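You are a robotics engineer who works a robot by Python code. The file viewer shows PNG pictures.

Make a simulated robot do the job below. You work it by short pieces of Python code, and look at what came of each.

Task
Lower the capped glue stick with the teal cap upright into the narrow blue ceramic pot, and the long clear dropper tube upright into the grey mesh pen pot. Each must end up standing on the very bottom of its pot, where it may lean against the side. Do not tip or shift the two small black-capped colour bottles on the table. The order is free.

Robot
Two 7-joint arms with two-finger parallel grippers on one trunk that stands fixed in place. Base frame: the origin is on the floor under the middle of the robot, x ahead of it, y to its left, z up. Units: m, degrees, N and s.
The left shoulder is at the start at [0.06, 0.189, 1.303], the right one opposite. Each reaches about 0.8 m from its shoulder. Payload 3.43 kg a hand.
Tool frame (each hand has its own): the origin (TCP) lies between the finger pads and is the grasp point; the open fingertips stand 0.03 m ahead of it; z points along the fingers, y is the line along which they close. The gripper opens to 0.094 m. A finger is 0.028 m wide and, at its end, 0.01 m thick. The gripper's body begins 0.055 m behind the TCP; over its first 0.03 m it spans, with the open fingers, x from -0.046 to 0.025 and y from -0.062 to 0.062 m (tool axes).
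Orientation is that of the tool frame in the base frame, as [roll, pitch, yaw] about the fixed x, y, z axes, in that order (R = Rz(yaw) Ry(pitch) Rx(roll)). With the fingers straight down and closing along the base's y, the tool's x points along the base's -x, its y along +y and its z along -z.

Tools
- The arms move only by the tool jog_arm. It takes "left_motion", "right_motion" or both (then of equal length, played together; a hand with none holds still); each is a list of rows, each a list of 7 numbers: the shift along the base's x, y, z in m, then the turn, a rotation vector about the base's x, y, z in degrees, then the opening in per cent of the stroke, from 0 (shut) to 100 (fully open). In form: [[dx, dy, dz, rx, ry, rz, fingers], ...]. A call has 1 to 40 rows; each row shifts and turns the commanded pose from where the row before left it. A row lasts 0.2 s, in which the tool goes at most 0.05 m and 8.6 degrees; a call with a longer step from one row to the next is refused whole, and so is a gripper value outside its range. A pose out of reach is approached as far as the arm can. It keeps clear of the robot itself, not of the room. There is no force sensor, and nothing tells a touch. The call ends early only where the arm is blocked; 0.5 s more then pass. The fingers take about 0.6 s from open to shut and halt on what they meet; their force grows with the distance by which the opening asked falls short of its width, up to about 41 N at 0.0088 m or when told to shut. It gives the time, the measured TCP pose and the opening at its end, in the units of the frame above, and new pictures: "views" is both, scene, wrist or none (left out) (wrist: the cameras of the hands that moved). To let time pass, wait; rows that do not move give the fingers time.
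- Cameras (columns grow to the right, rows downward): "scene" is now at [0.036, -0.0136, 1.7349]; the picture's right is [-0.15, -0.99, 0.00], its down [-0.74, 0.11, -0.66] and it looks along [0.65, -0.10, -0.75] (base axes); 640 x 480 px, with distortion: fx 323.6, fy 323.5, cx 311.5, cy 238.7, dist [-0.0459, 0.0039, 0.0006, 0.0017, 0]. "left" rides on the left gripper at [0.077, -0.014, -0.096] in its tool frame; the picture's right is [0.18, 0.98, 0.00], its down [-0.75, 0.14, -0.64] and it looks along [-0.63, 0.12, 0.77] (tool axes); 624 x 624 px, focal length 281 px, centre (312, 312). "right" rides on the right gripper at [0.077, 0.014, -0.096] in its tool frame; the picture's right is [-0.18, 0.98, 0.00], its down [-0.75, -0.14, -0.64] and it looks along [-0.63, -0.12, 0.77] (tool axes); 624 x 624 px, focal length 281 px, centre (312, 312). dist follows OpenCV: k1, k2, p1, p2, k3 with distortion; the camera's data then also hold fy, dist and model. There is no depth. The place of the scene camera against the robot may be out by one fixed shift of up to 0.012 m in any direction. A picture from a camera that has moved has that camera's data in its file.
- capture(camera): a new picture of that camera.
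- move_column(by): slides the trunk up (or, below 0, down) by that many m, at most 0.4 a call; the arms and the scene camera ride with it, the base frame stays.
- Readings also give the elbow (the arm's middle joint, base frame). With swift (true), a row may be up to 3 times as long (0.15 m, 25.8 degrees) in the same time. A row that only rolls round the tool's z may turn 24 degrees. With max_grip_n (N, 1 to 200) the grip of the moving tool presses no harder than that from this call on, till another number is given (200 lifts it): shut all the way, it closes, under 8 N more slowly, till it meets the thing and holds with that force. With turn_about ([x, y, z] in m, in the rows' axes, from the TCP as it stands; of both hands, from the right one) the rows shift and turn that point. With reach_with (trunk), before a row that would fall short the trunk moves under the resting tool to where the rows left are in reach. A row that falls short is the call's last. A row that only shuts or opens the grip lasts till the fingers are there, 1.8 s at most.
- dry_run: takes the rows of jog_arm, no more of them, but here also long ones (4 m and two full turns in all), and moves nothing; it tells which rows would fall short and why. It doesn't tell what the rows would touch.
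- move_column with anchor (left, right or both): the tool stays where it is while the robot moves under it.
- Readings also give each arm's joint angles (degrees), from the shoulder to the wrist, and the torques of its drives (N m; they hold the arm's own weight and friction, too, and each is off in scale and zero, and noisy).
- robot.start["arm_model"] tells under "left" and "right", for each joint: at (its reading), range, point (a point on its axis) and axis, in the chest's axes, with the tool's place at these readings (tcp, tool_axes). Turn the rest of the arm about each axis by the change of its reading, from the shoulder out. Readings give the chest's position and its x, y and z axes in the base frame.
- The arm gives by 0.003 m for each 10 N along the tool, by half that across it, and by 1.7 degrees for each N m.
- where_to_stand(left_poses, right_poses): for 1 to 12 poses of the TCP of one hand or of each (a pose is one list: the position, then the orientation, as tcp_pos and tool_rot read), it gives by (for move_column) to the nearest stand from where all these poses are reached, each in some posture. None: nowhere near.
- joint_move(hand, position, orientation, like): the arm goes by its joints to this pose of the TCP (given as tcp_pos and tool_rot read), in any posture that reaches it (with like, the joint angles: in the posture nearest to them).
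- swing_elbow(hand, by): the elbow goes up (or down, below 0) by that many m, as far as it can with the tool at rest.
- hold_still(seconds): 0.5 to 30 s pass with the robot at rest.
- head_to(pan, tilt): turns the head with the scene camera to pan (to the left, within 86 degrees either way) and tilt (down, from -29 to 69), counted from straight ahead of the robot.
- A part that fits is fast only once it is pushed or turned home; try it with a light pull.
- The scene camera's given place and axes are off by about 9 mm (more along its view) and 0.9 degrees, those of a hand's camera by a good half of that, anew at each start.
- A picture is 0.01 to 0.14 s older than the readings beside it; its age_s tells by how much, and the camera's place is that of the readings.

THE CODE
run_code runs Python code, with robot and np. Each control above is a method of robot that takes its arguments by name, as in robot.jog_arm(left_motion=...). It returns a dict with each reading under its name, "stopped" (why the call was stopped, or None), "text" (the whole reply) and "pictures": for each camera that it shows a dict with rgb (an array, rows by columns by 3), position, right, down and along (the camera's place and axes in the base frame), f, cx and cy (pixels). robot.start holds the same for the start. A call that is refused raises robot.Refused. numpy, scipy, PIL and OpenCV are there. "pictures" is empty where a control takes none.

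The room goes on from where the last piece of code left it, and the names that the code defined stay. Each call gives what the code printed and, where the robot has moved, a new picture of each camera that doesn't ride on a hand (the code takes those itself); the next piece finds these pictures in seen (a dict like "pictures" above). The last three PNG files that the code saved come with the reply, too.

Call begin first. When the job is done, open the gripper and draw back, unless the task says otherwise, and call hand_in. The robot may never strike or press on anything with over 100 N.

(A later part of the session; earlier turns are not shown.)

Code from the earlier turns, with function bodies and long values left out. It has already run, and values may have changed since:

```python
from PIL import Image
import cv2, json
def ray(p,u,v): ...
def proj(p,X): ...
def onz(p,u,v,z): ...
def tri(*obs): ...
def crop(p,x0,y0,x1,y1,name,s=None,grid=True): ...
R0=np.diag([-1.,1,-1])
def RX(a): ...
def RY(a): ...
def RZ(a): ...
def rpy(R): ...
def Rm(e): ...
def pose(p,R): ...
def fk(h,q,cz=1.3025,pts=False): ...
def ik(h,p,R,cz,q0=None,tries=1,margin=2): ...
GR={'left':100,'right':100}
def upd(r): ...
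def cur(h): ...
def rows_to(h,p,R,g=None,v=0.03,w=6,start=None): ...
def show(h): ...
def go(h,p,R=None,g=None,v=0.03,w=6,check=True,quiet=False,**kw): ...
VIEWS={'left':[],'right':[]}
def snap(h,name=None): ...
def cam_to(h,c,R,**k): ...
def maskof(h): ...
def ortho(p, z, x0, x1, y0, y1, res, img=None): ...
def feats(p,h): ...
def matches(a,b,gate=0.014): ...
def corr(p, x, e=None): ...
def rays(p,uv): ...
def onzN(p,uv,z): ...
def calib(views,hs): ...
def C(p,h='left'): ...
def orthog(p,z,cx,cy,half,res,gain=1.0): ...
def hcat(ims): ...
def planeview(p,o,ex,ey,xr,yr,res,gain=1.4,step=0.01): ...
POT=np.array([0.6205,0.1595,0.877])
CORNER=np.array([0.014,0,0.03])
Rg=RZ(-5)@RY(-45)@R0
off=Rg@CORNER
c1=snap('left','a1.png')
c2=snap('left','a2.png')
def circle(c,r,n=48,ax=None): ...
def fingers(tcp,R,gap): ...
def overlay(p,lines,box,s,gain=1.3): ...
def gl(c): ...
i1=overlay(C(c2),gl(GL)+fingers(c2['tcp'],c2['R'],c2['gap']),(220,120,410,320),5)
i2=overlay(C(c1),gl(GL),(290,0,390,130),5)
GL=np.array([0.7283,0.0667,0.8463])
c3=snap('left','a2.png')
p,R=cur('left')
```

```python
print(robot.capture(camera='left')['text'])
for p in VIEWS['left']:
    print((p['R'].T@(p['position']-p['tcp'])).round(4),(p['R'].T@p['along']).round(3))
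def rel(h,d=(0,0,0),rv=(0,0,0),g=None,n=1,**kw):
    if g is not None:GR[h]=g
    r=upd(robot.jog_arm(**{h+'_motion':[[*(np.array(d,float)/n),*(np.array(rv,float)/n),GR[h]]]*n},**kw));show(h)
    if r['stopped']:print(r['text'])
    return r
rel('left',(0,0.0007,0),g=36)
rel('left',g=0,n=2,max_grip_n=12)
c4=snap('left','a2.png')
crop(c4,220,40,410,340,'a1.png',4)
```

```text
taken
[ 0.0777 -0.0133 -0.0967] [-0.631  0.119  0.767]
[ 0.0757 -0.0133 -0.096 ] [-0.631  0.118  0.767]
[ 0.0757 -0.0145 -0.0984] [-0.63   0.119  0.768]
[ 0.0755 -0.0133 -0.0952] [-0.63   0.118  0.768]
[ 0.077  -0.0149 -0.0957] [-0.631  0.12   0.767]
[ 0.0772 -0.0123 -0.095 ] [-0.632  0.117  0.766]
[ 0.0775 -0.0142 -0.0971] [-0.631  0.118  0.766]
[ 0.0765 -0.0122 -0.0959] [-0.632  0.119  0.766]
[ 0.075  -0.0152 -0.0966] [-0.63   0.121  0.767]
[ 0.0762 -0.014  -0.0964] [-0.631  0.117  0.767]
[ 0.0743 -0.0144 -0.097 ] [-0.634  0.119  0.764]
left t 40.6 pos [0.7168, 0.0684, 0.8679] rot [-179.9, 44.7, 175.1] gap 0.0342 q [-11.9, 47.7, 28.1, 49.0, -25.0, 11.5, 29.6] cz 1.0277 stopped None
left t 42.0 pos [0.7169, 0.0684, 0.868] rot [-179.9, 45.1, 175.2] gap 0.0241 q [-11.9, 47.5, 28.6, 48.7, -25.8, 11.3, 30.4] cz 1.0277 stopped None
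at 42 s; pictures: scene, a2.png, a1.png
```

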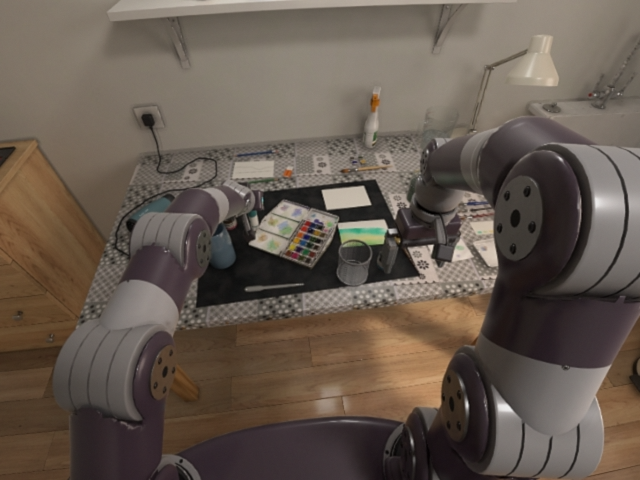

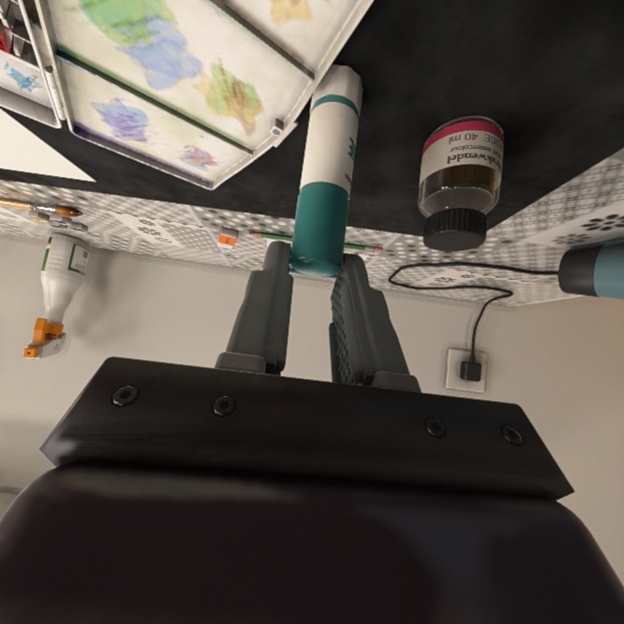

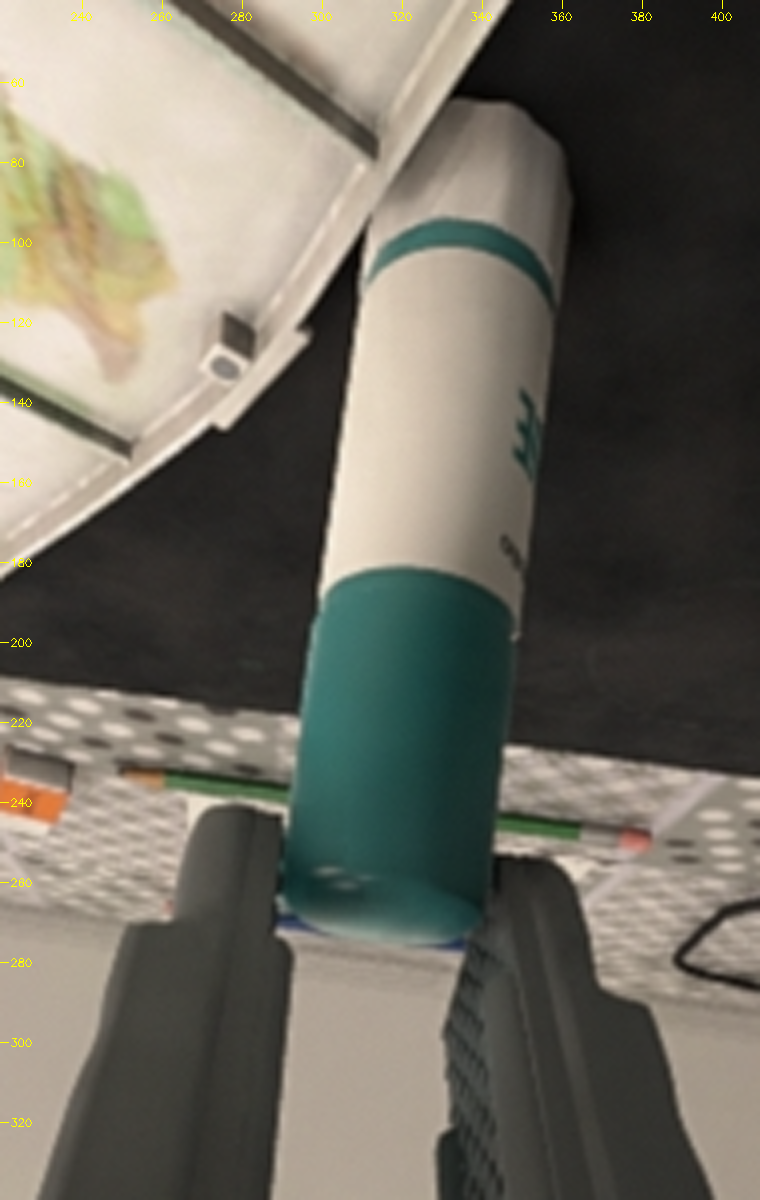

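```python
rel('left',(0,0,0.005),n=3)
upd(robot.hold_still(seconds=1.0));show('left')
c5=snap('left','a2.png')
Image.fromarray(hcat([crop(c4,240,40,400,300,None,4),crop(c5,240,40,400,300,None,4)])).save('a1.png')
```

```text
left t 43.0 pos [0.7159, 0.0679, 0.873] rot [-179.9, 45.1, 175.2] gap 0.0241 q [-11.9, 46.8, 28.5, 49.3, -25.6, 11.5, 30.2] cz 1.0277 stopped None
left t 44.0 pos [0.716, 0.0679, 0.8729] rot [-179.9, 45.1, 175.2] gap 0.0241 q [-11.9, 46.8, 28.5, 49.3, -25.5, 11.5, 30.2] cz 1.0277 stopped None
at 44 s; pictures: scene, a2.png, a1.png
```

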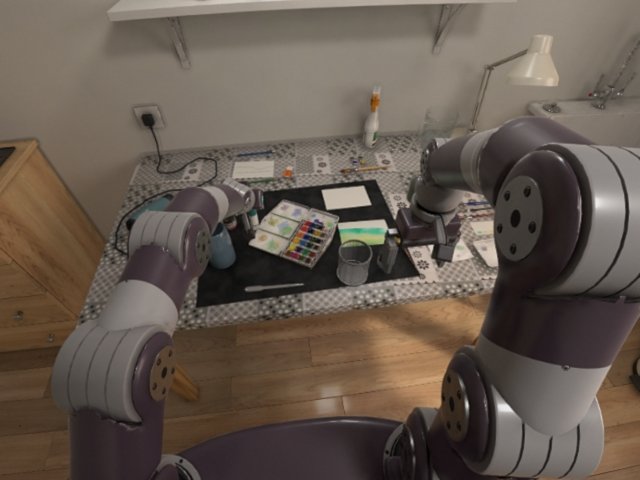

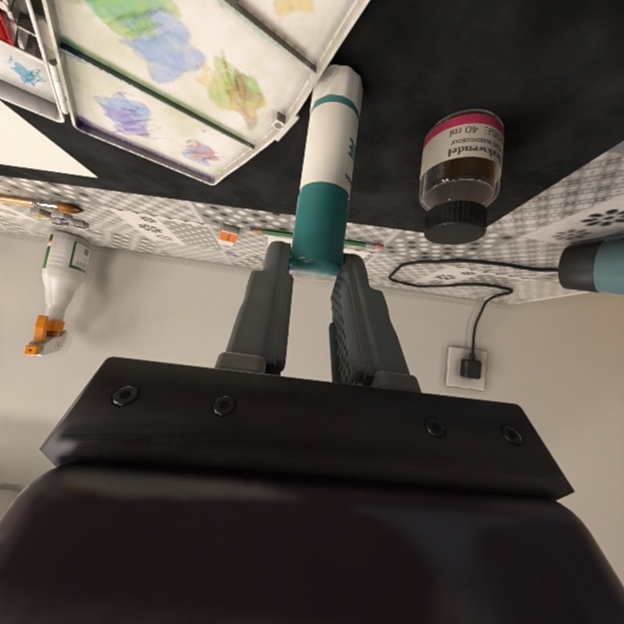

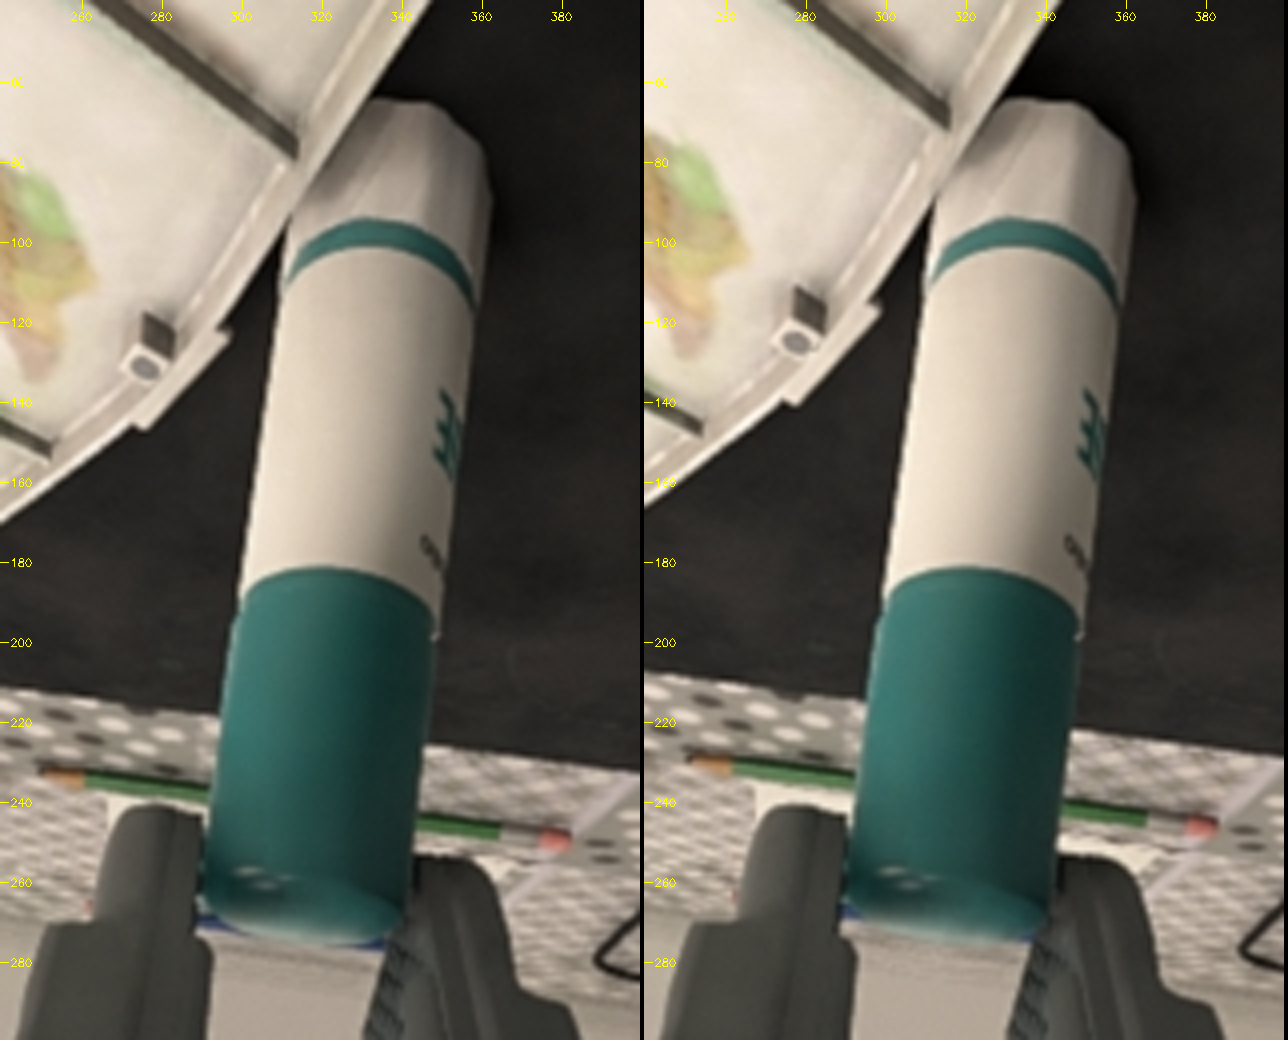

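```python
print(robot.dry_run(left_motion=[[0,0,0.143,0,0,0,0],[-0.1078,0.0928,0,0,0,0,0],[0,0,-0.113,0,0,0,0]])['text'])
rel('left',(0,0,0.043),n=6)
rel('left',(0,0,0.10),n=8)
c6=snap('left')
tgt=POT+[0,0,0.022+0.094-0.0105]-off
go('left',tgt,Rg,v=0.012)
c7=snap('left','a2.png')
Image.fromarray(hcat([crop(c6,240,40,400,300,None,3),overlay(C(c7),[circle(POT,0.027),circle(POT,0.031)],(240,0,420,300),3)])).save('a1.png')
```

```text
every row is in reach
left t 45.6 pos [0.7164, 0.0678, 0.9156] rot [-179.9, 45.1, 175.2] gap 0.0241 q [-11.9, 44.2, 23.9, 52.4, -19.0, 15.3, 23.5] cz 1.0277 stopped None
left t 47.6 pos [0.7152, 0.0698, 1.0156] rot [-179.9, 45.0, 175.2] gap 0.0241 q [-11.9, 39.5, 16.3, 52.1, -10.7, 27.6, 14.6] cz 1.0277 stopped None
left t 50.5 pos [0.6118, 0.1582, 1.0125] rot [-179.8, 45.1, 175.3] gap 0.0241 q [-2.5, 11.1, 30.3, 82.3, 9.1, 11.3, -10.5] cz 1.0286 stopped None
at 51 s; pictures: scene, a2.png, a1.png
```

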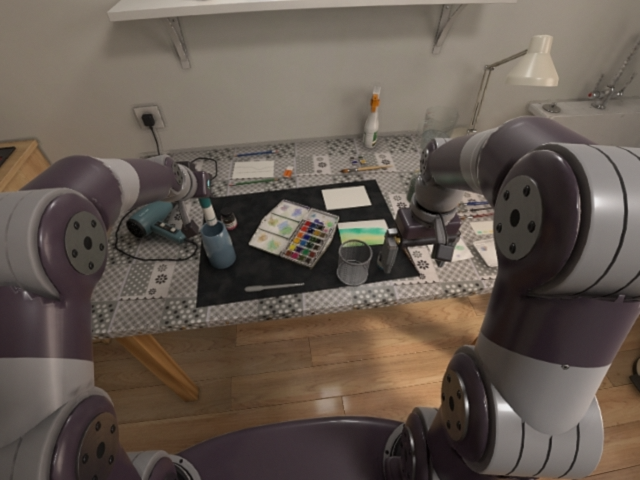

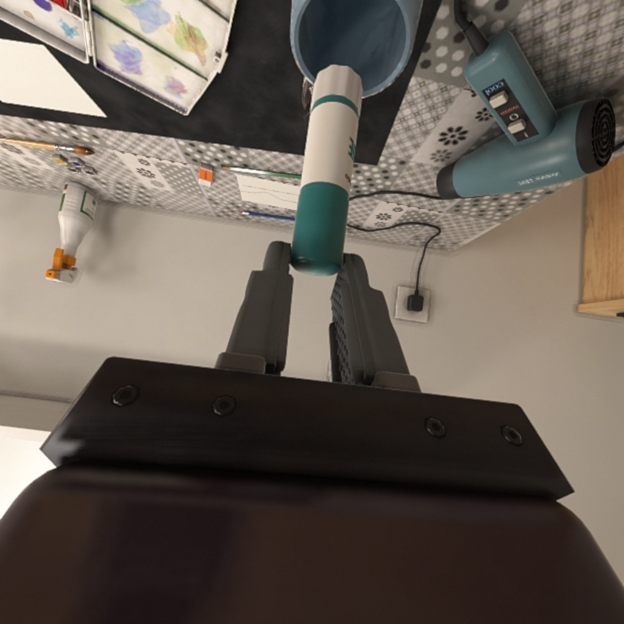

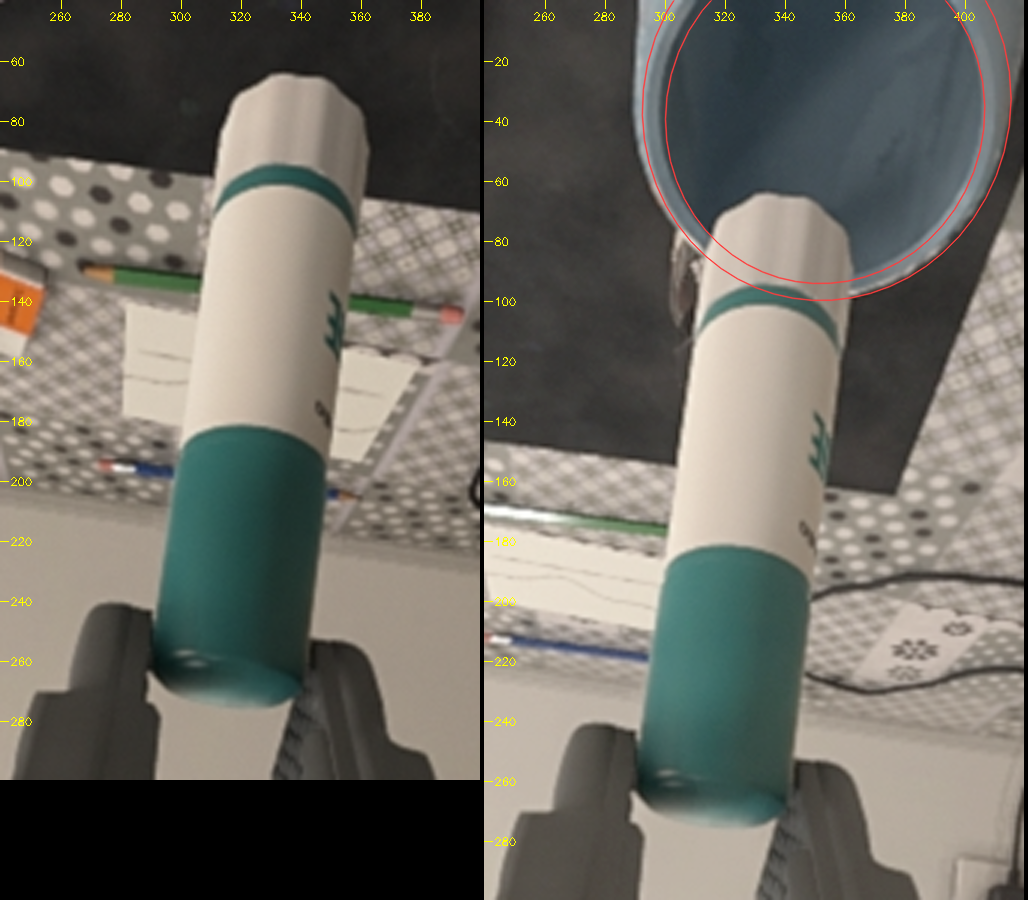

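```python
rel('left',(0,0,0.07),n=5)
go('right',[0.42,-0.22,1.06],RY(-20)@R0)
upd(robot.move_column(by=-0.065));show('left');show('right')
Rg2=RZ(-3)@RY(-45)@R0;off2=Rg2@CORNER
go('left',POT+[0,0,0.022+0.094-0.0105]-off2,Rg2,v=0.005,w=1)
for az,pt,p in ((60,50,[0.57,-0.02,0.96]),(50,50,[0.57,-0.02,0.96]),(45,45,[0.58,-0.02,0.96])):
    print(robot.dry_run(right_motion=rows_to('right',p,RZ(az)@RY(-pt)@R0))['text'])
```

```text
left t 52.0 pos [0.6119, 0.1594, 1.0862] rot [-179.9, 45.1, 175.3] gap 0.0241 q [-2.3, 9.5, 23.6, 78.7, 4.8, 23.0, -6.1] cz 1.0286 stopped None
right t 53.6 pos [0.4201, -0.2182, 1.0612] rot [179.8, 20.1, 180.0] gap 0.094 q [5.9, -2.8, 4.5, 114.8, 3.3, 43.5, -8.0] cz 1.0286 stopped None
left t 55.0 pos [0.6115, 0.1601, 1.0182] rot [-179.9, 45.1, 175.3] gap 0.0241 q [-2.3, 9.7, 23.3, 78.9, 4.8, 23.0, -6.2] cz 0.9625 stopped None
right t 55.0 pos [0.418, -0.2171, 0.9979] rot [179.8, 20.1, 180.0] gap 0.094 q [5.9, -3.0, 4.6, 114.7, 3.3, 43.7, -7.9] cz 0.9625 stopped None
left t 55.7 pos [0.6091, 0.1605, 1.0149] rot [-179.8, 45.0, 176.8] gap 0.0241 q [-2.7, 9.2, 23.7, 79.8, 1.4, 22.2, -1.6] cz 0.9625 stopped None
every row is in reach
every row is in reach
every row is in reach
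at 56 s; pictures: scene
```

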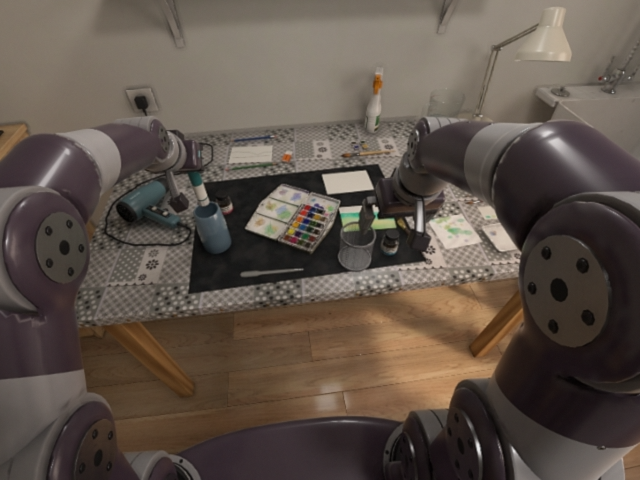

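```python
go('right',[0.57,-0.02,0.96],RZ(60)@RY(-50)@R0)
o1=snap('right')
rel('left',(0,0,-0.055),n=8)
o2=snap('right');c8=snap('left')
rim=[circle(POT,0.027),circle(POT,0.031)]
uv=proj(o2,POT)[0].astype(int);print(uv)
bx=(uv[0]-70,max(0,uv[1]-70),uv[0]+70,uv[1]+170)
Image.fromarray(hcat([overlay(C(o1,'right'),rim,bx,4)[::-1,::-1],overlay(C(o2,'right'),rim,bx,4)[::-1,::-1]])).save('a1.png')
Image.fromarray(overlay(C(c8),rim,(230,40,430,300),4)).save('a2.png')
```

```text
right t 58.7 pos [0.5689, -0.0215, 0.9589] rot [179.8, 50.1, -120.4] gap 0.094 q [-4.1, 21.5, 17.3, 84.8, 65.2, 44.4, -100.2] cz 0.9625 stopped None
left t 61.5 pos [0.6111, 0.1595, 0.9609] rot [-179.8, 45.0, 176.8] gap 0.0241 q [-3.0, 10.6, 28.3, 83.0, 1.6, 13.1, -1.7] cz 0.9624 stopped None
[364 225]
at 61 s; pictures: scene, a1.png, a2.png
```

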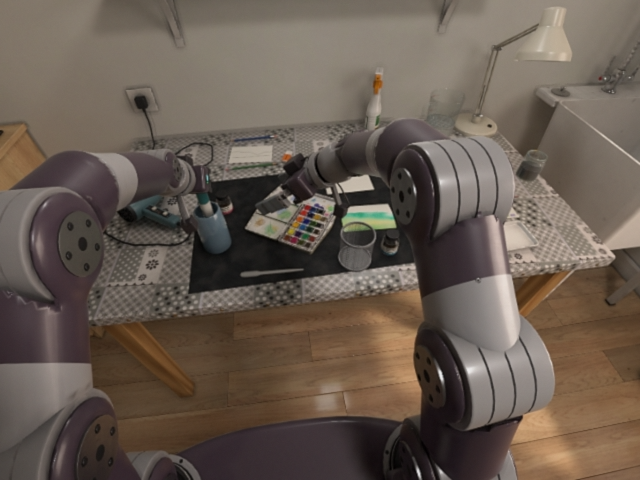

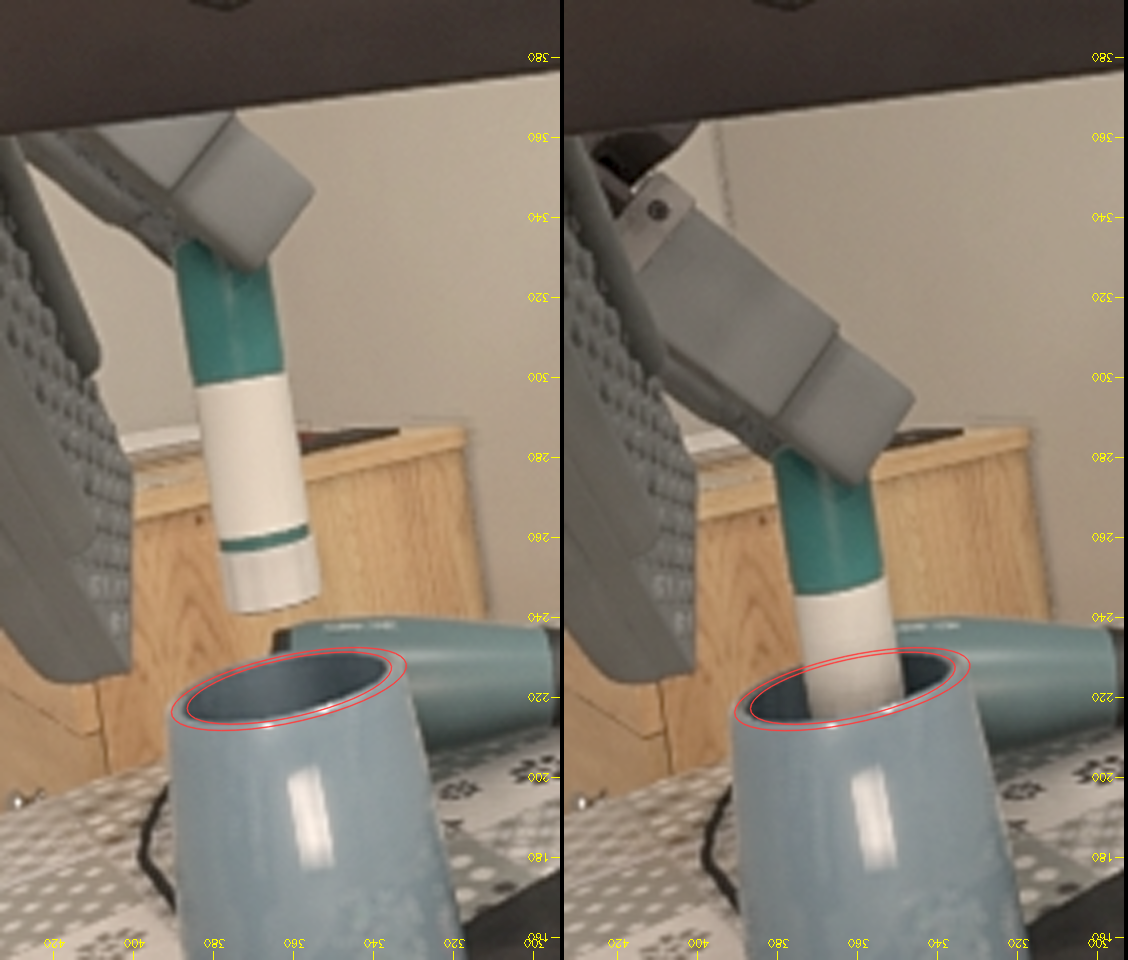

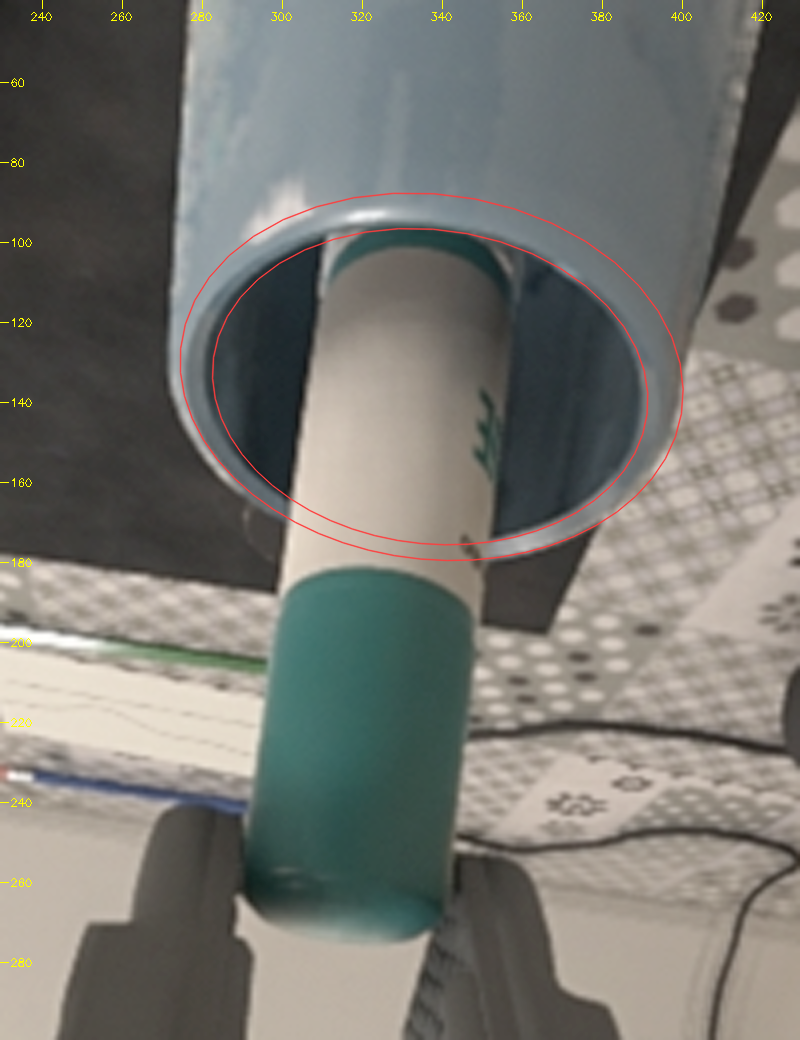

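```python
rel('left',(0,0.0015,-0.047),n=10)
o3=snap('right');c9=snap('left')
bx=(314,185,414,305)
Image.fromarray(overlay(C(o3,'right'),rim,bx,8)[::-1,::-1]).save('a1.png')
Image.fromarray(overlay(C(c9),rim,(240,180,400,310),7)).save('a2.png')
```

```text
left t 63.9 pos [0.61, 0.1618, 0.9128] rot [-179.9, 45.0, 176.7] gap 0.0241 q [-2.6, 13.0, 32.5, 83.8, 5.8, 5.6, -6.2] cz 0.9624 stopped None
at 64 s; pictures: scene, a1.png, a2.png
```

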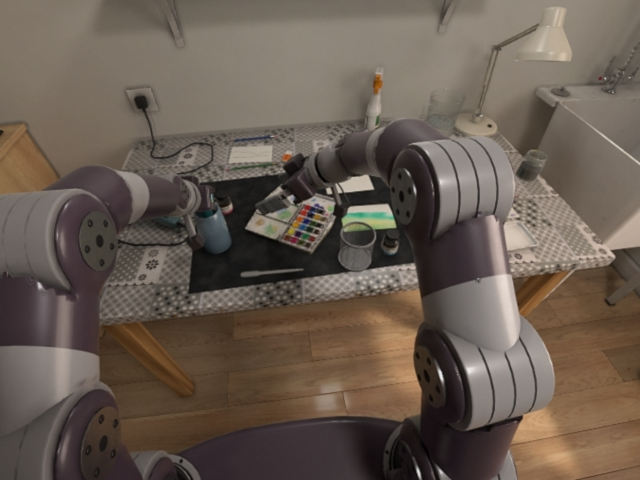

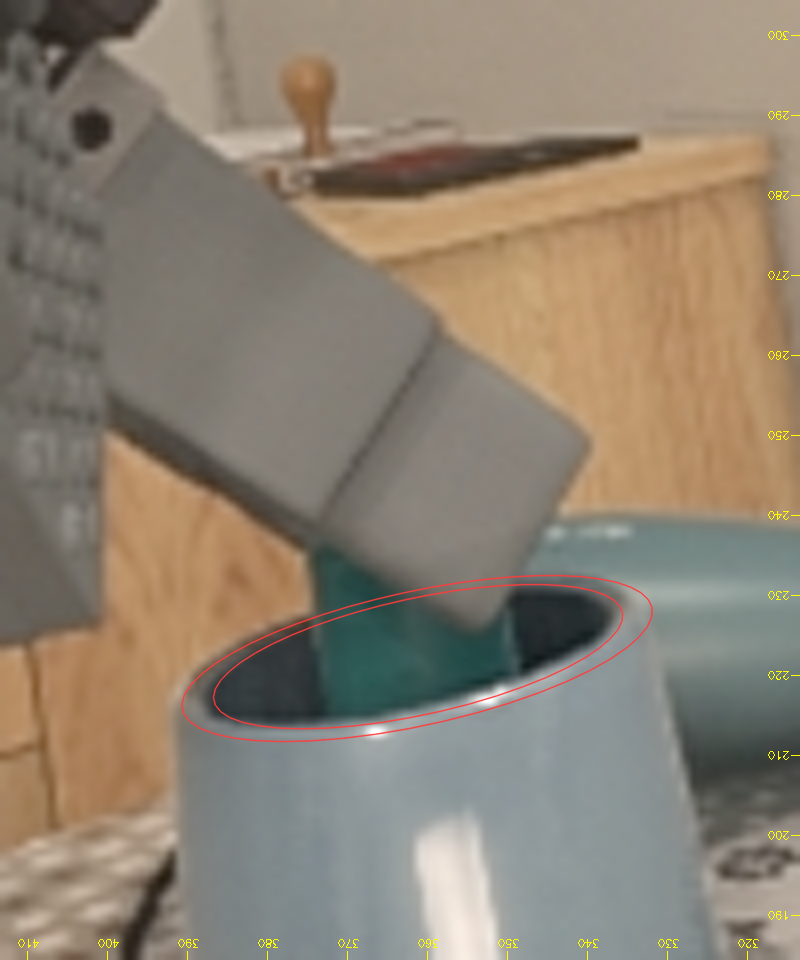

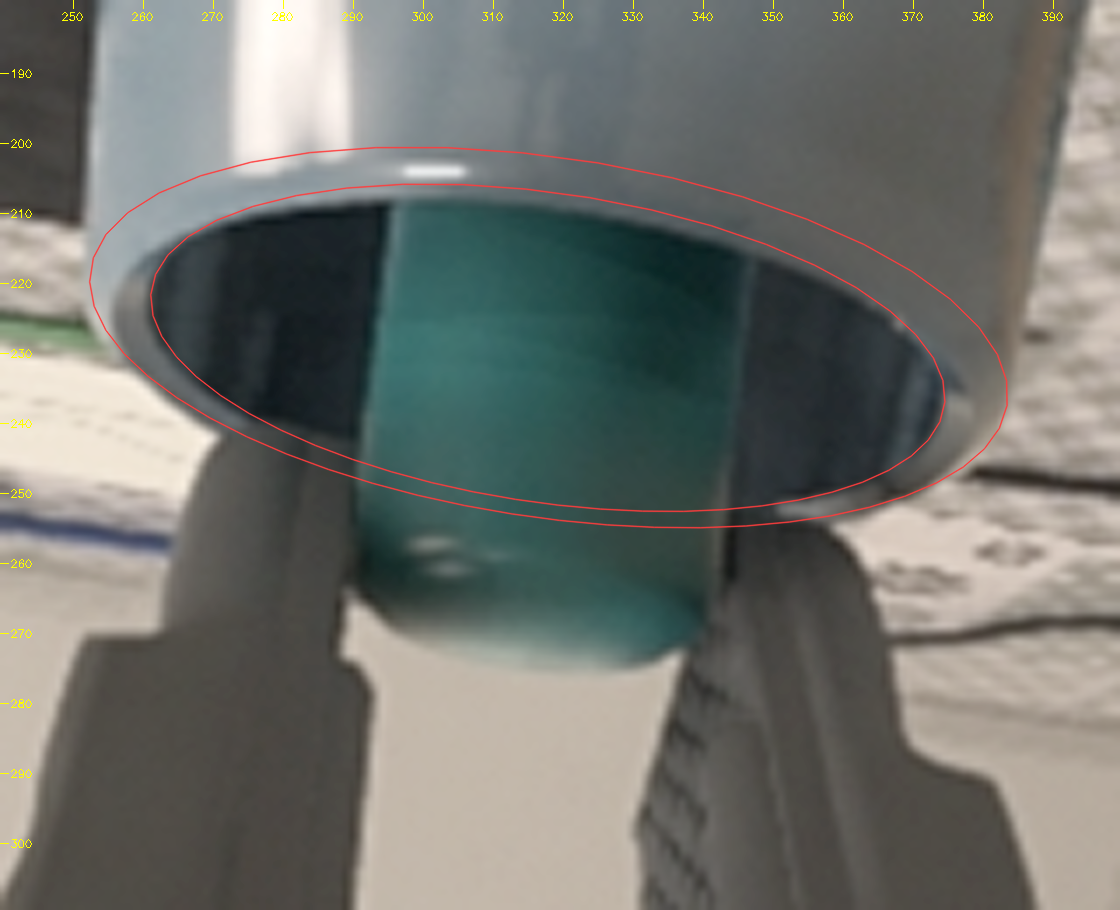

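```python
def pair():
    o=snap('right');c=snap('left')
    Image.fromarray(overlay(C(o,'right'),[],(314,185,414,305),7)[::-1,::-1]).save('a1.png')
    Image.fromarray(overlay(C(c),[],(230,200,410,330),6,1.6)).save('a2.png');return o,c
rel('left',(0,-0.0004,-0.012),n=6)
o4,c10=pair()
```

```text
left t 65.4 pos [0.6109, 0.1616, 0.9] rot [-179.9, 45.0, 176.7] gap 0.0241 q [-2.7, 13.5, 34.0, 83.5, 7.4, 3.9, -7.8] cz 0.9624 stopped None
at 65 s; pictures: scene, a1.png, a2.png
```

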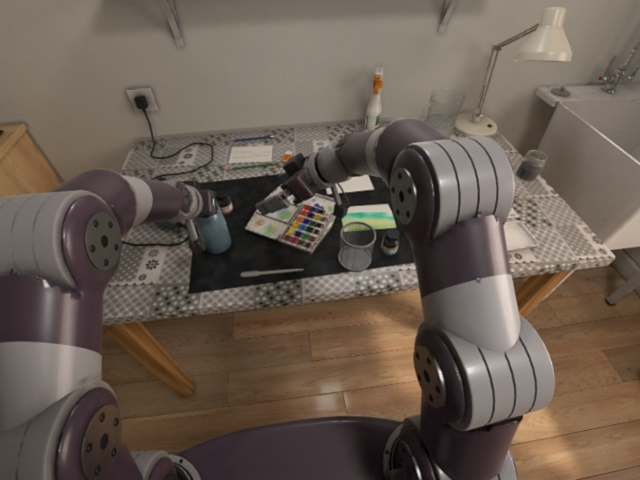

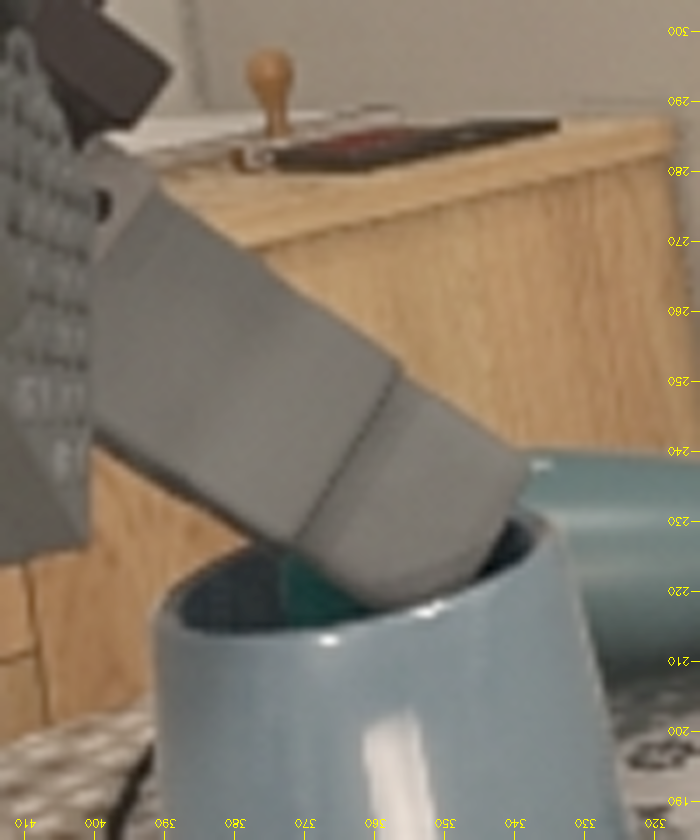

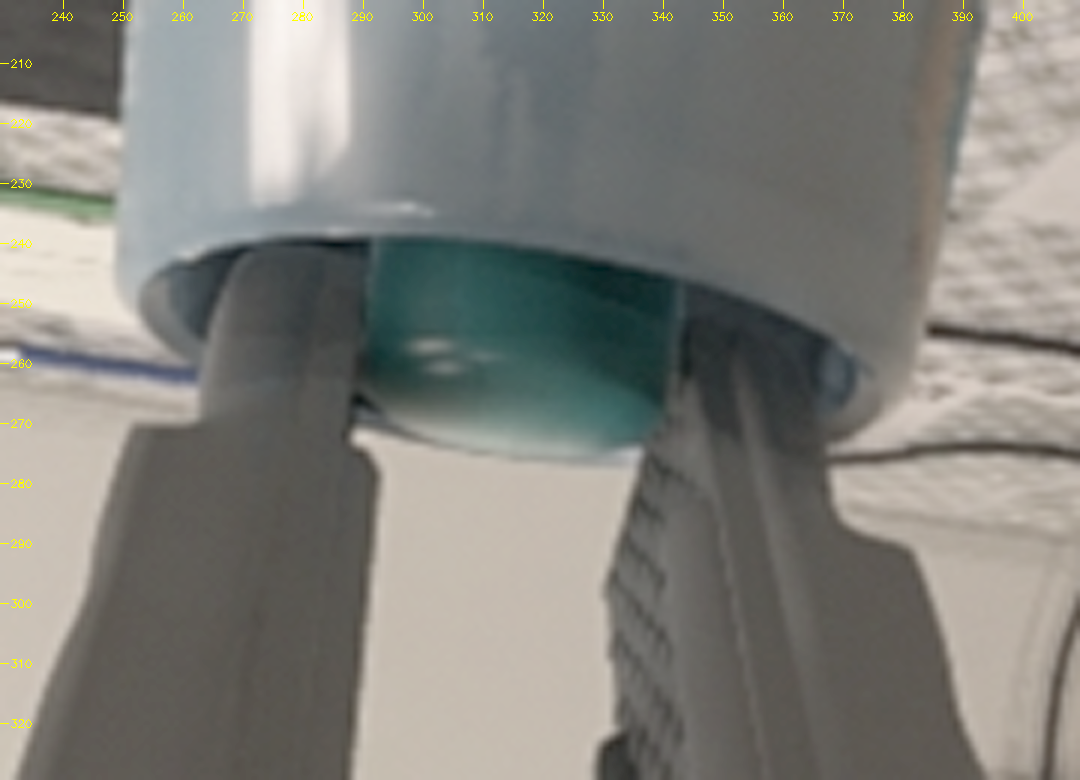

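```python
rel('left',(-0.0004,-0.0005,-0.0035),n=3)
o5,c11=pair()
print('pot image change',np.abs(o5['rgb'][130:205,320:400].astype(int)-o3['rgb'][130:205,320:400]).mean())
```

```text
left t 66.2 pos [0.6092, 0.1606, 0.8972] rot [-179.9, 45.0, 176.8] gap 0.0241 q [-2.8, 13.7, 34.4, 83.4, 7.7, 3.4, -8.0] cz 0.9624 stopped None
pot image change 8.53588888888889
at 66 s; pictures: scene, a1.png, a2.png
```

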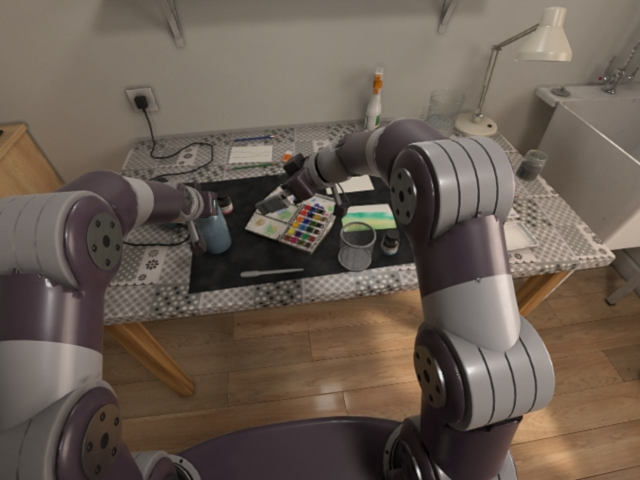

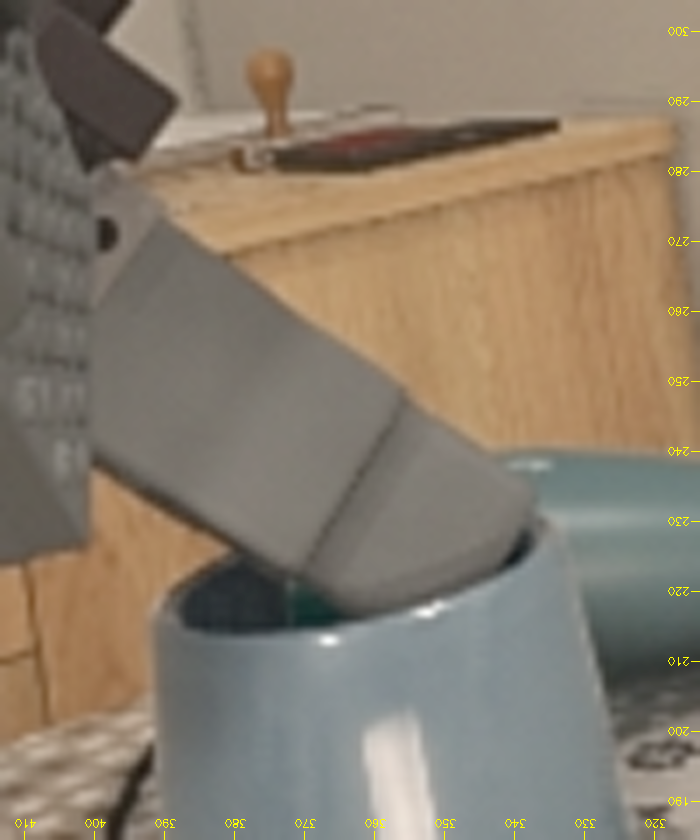

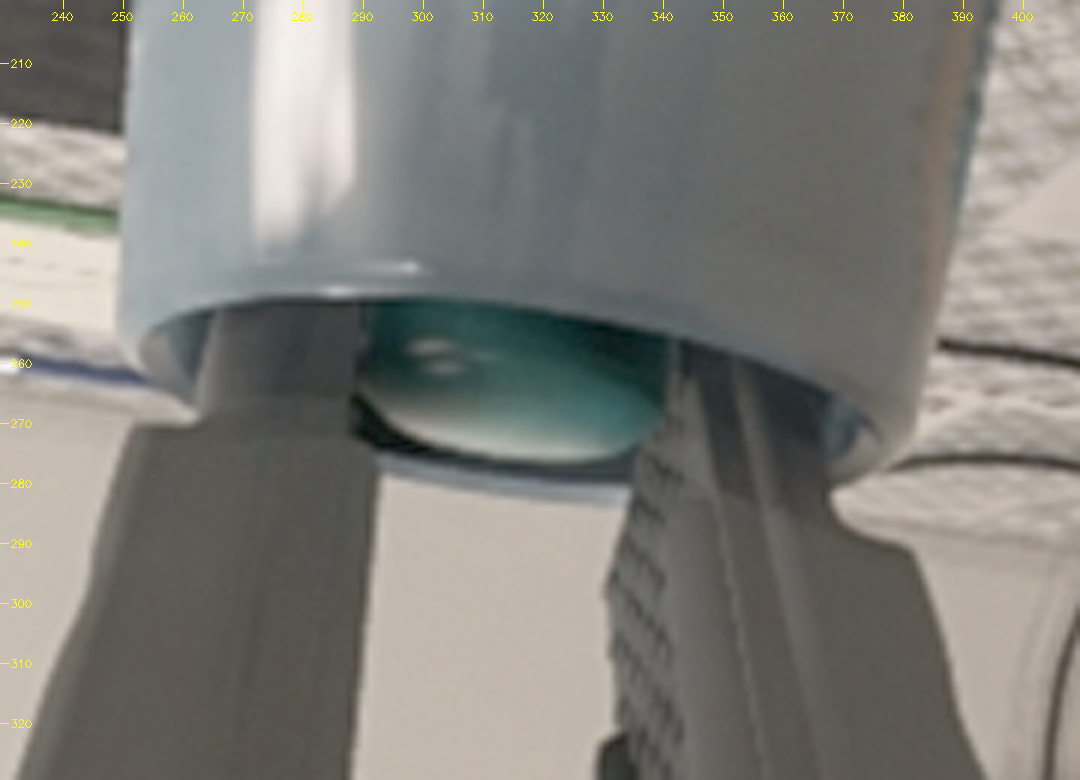

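```python
rel('left',g=29.7,n=2)
upd(robot.hold_still(seconds=1.0));show('left')
o6,c12=pair()
```

```text
left t 66.9 pos [0.6089, 0.1604, 0.8975] rot [179.9, 45.0, 176.7] gap 0.0278 q [-2.9, 14.8, 32.2, 85.1, 2.0, 2.8, -2.3] cz 0.9624 stopped None
left t 67.9 pos [0.6089, 0.1605, 0.8975] rot [179.9, 45.0, 176.8] gap 0.0278 q [-2.9, 14.8, 32.2, 85.1, 2.1, 2.9, -2.3] cz 0.9624 stopped None
at 68 s; pictures: scene, a1.png, a2.png
```

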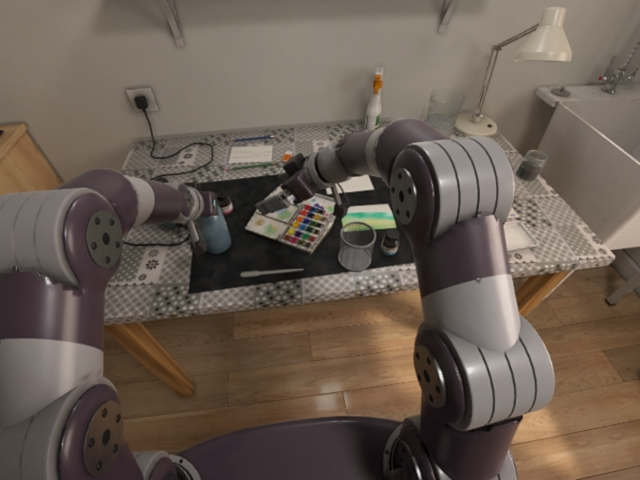

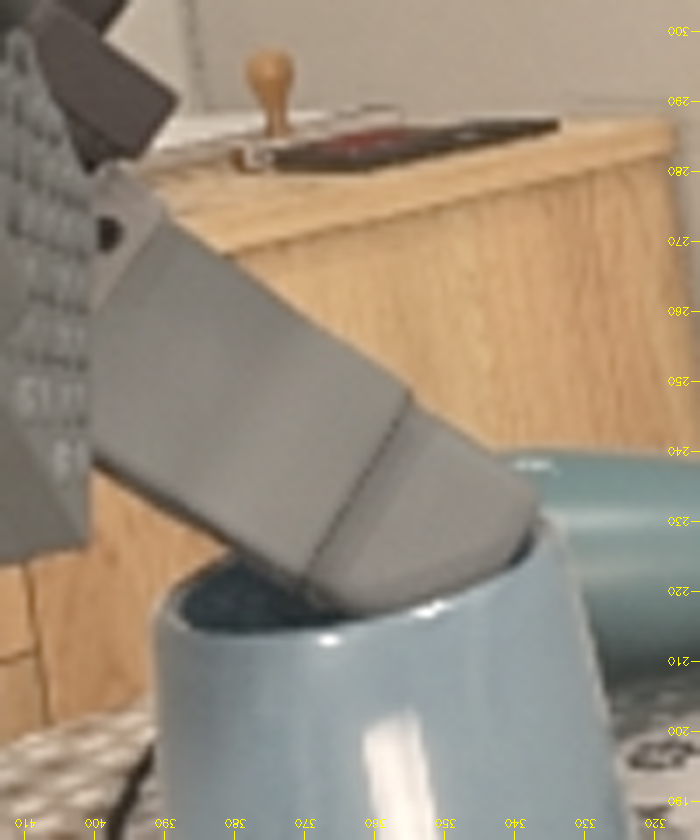

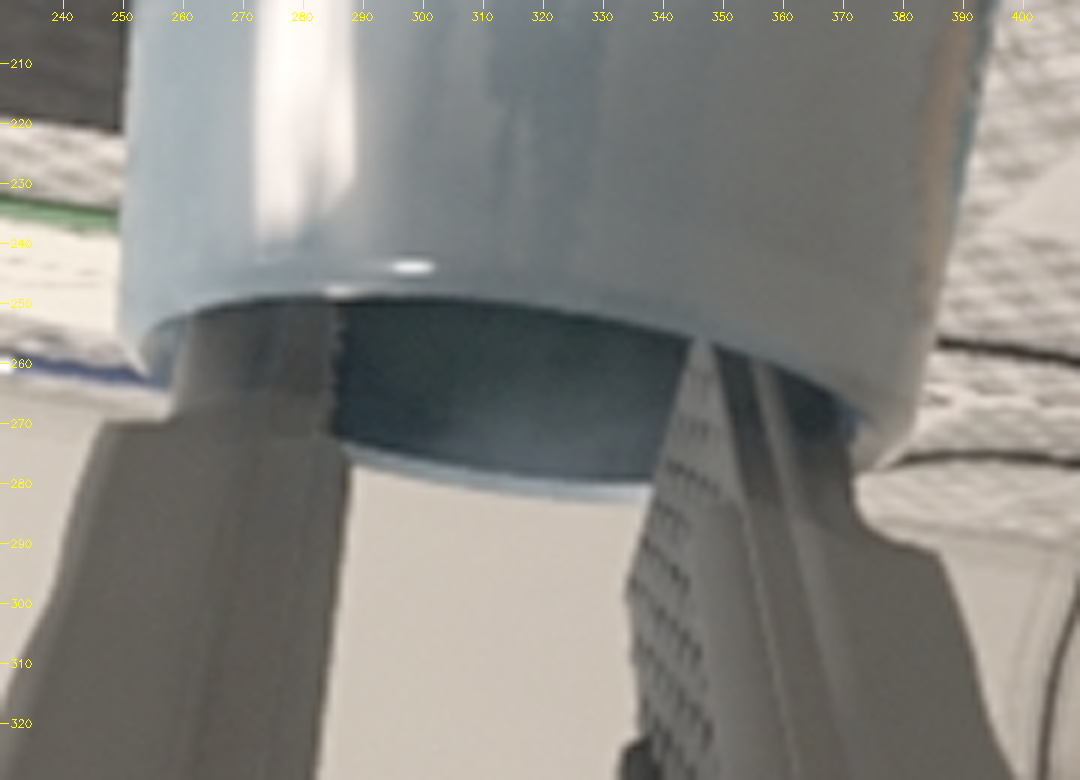

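```python
rel('left',(0,0,0.02),n=5)
rel('left',(0,0,0.10),n=5)
go('right',[0.42,-0.25,1.0],RY(-15)@R0)
upd(robot.move_column(by=0.2));show('left');show('right')
go('left',[0.69,0.17,1.03],RY(-20)@R0,g=100)
d1=snap('left','a2.png')
```

```text
left t 69.2 pos [0.609, 0.1587, 0.9161] rot [179.7, 44.9, 176.8] gap 0.0283 q [-3.2, 13.3, 30.9, 84.9, -3.4, 5.8, 3.4] cz 0.9624 stopped None
left t 70.7 pos [0.6095, 0.1588, 1.0177] rot [179.7, 45.0, 176.9] gap 0.0283 q [-3.3, 9.7, 22.3, 80.4, -0.9, 22.5, 0.9] cz 0.9623 stopped None
right t 73.8 pos [0.4204, -0.2529, 0.9988] rot [-179.8, 15.0, -179.8] gap 0.094 q [11.6, -0.2, 6.3, 107.6, 3.7, 51.5, -13.7] cz 0.9617 stopped None
left t 76.6 pos [0.6105, 0.1598, 1.2172] rot [179.7, 45.0, 177.0] gap 0.0283 q [-3.2, 10.4, 20.7, 81.2, -0.9, 22.6, 0.9] cz 1.1584 stopped None
right t 76.6 pos [0.4194, -0.2525, 1.1978] rot [-179.8, 15.0, -179.8] gap 0.094 q [11.7, -0.2, 6.0, 107.5, 3.6, 51.9, -13.7] cz 1.1584 stopped None
left t 78.5 pos [0.6902, 0.1705, 1.028] rot [-179.8, 19.8, 179.7] gap 0.0941 q [-1.7, 56.7, 8.5, 44.4, -0.3, 50.4, 1.5] cz 1.16 stopped None
at 78 s; pictures: scene, a2.png
```

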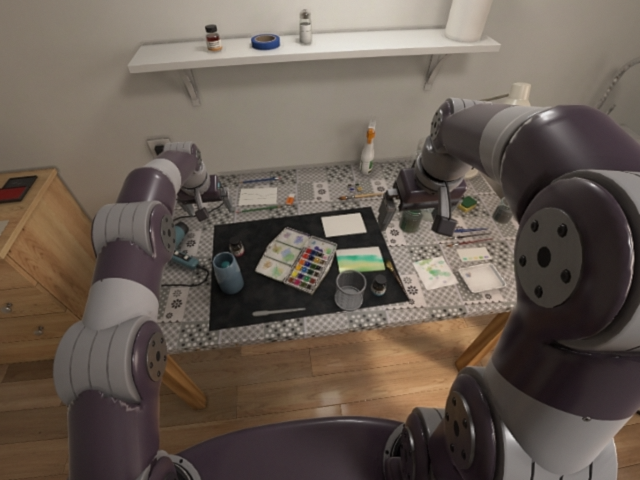

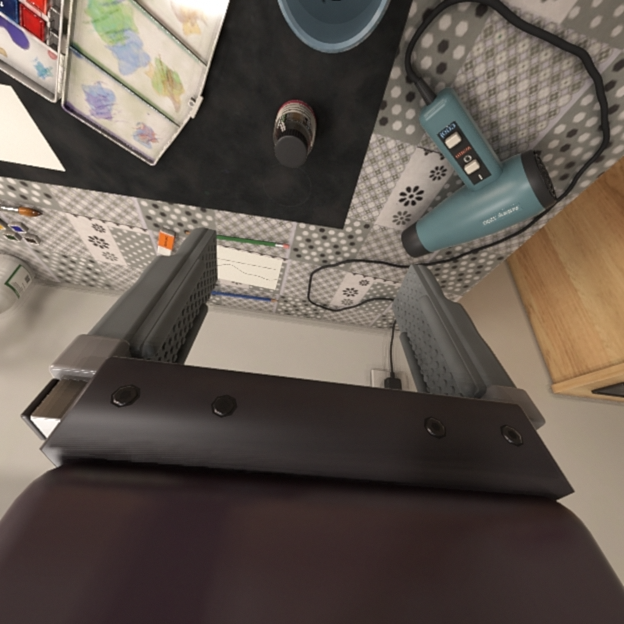

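```python
go('left',[0.62,0.15,0.99],RY(-8)@R0)
d2=snap('left')
go('left',[0.57,0.12,0.965],RZ(-130)@R0,w=8)
d3=snap('left')
go('left',[0.572,0.145,0.965],RZ(-150)@R0,w=8)
d4=snap('left')
ims=[]
for d in (d2,d3,d4):
    uv=proj(d,POT)[0].astype(int);bx=(uv[0]-80,max(0,uv[1]-90),uv[0]+80,uv[1]+90)
    ims.append(overlay(C(d),[circle(POT,0.031)],bx,4,1.5))
Image.fromarray(hcat(ims)).save('a1.png')
```

```text
left t 79.6 pos [0.6189, 0.1511, 0.9916] rot [179.9, 8.1, -180.0] gap 0.0941 q [-4.2, 49.6, 14.4, 55.7, -0.8, 52.2, 4.8] cz 1.1597 stopped None
left t 84.0 pos [0.57, 0.1183, 0.9643] rot [179.9, -0.1, 50.3] gap 0.0941 q [-7.8, 46.9, 18.3, 61.1, -0.2, 53.5, -121.9] cz 1.1597 stopped None
left t 85.1 pos [0.5733, 0.1455, 0.9652] rot [-179.9, 0.1, 29.6] gap 0.0941 q [-4.9, 46.9, 18.2, 61.0, -0.1, 53.9, -145.5] cz 1.1597 stopped None
at 85 s; pictures: scene, a1.png
```

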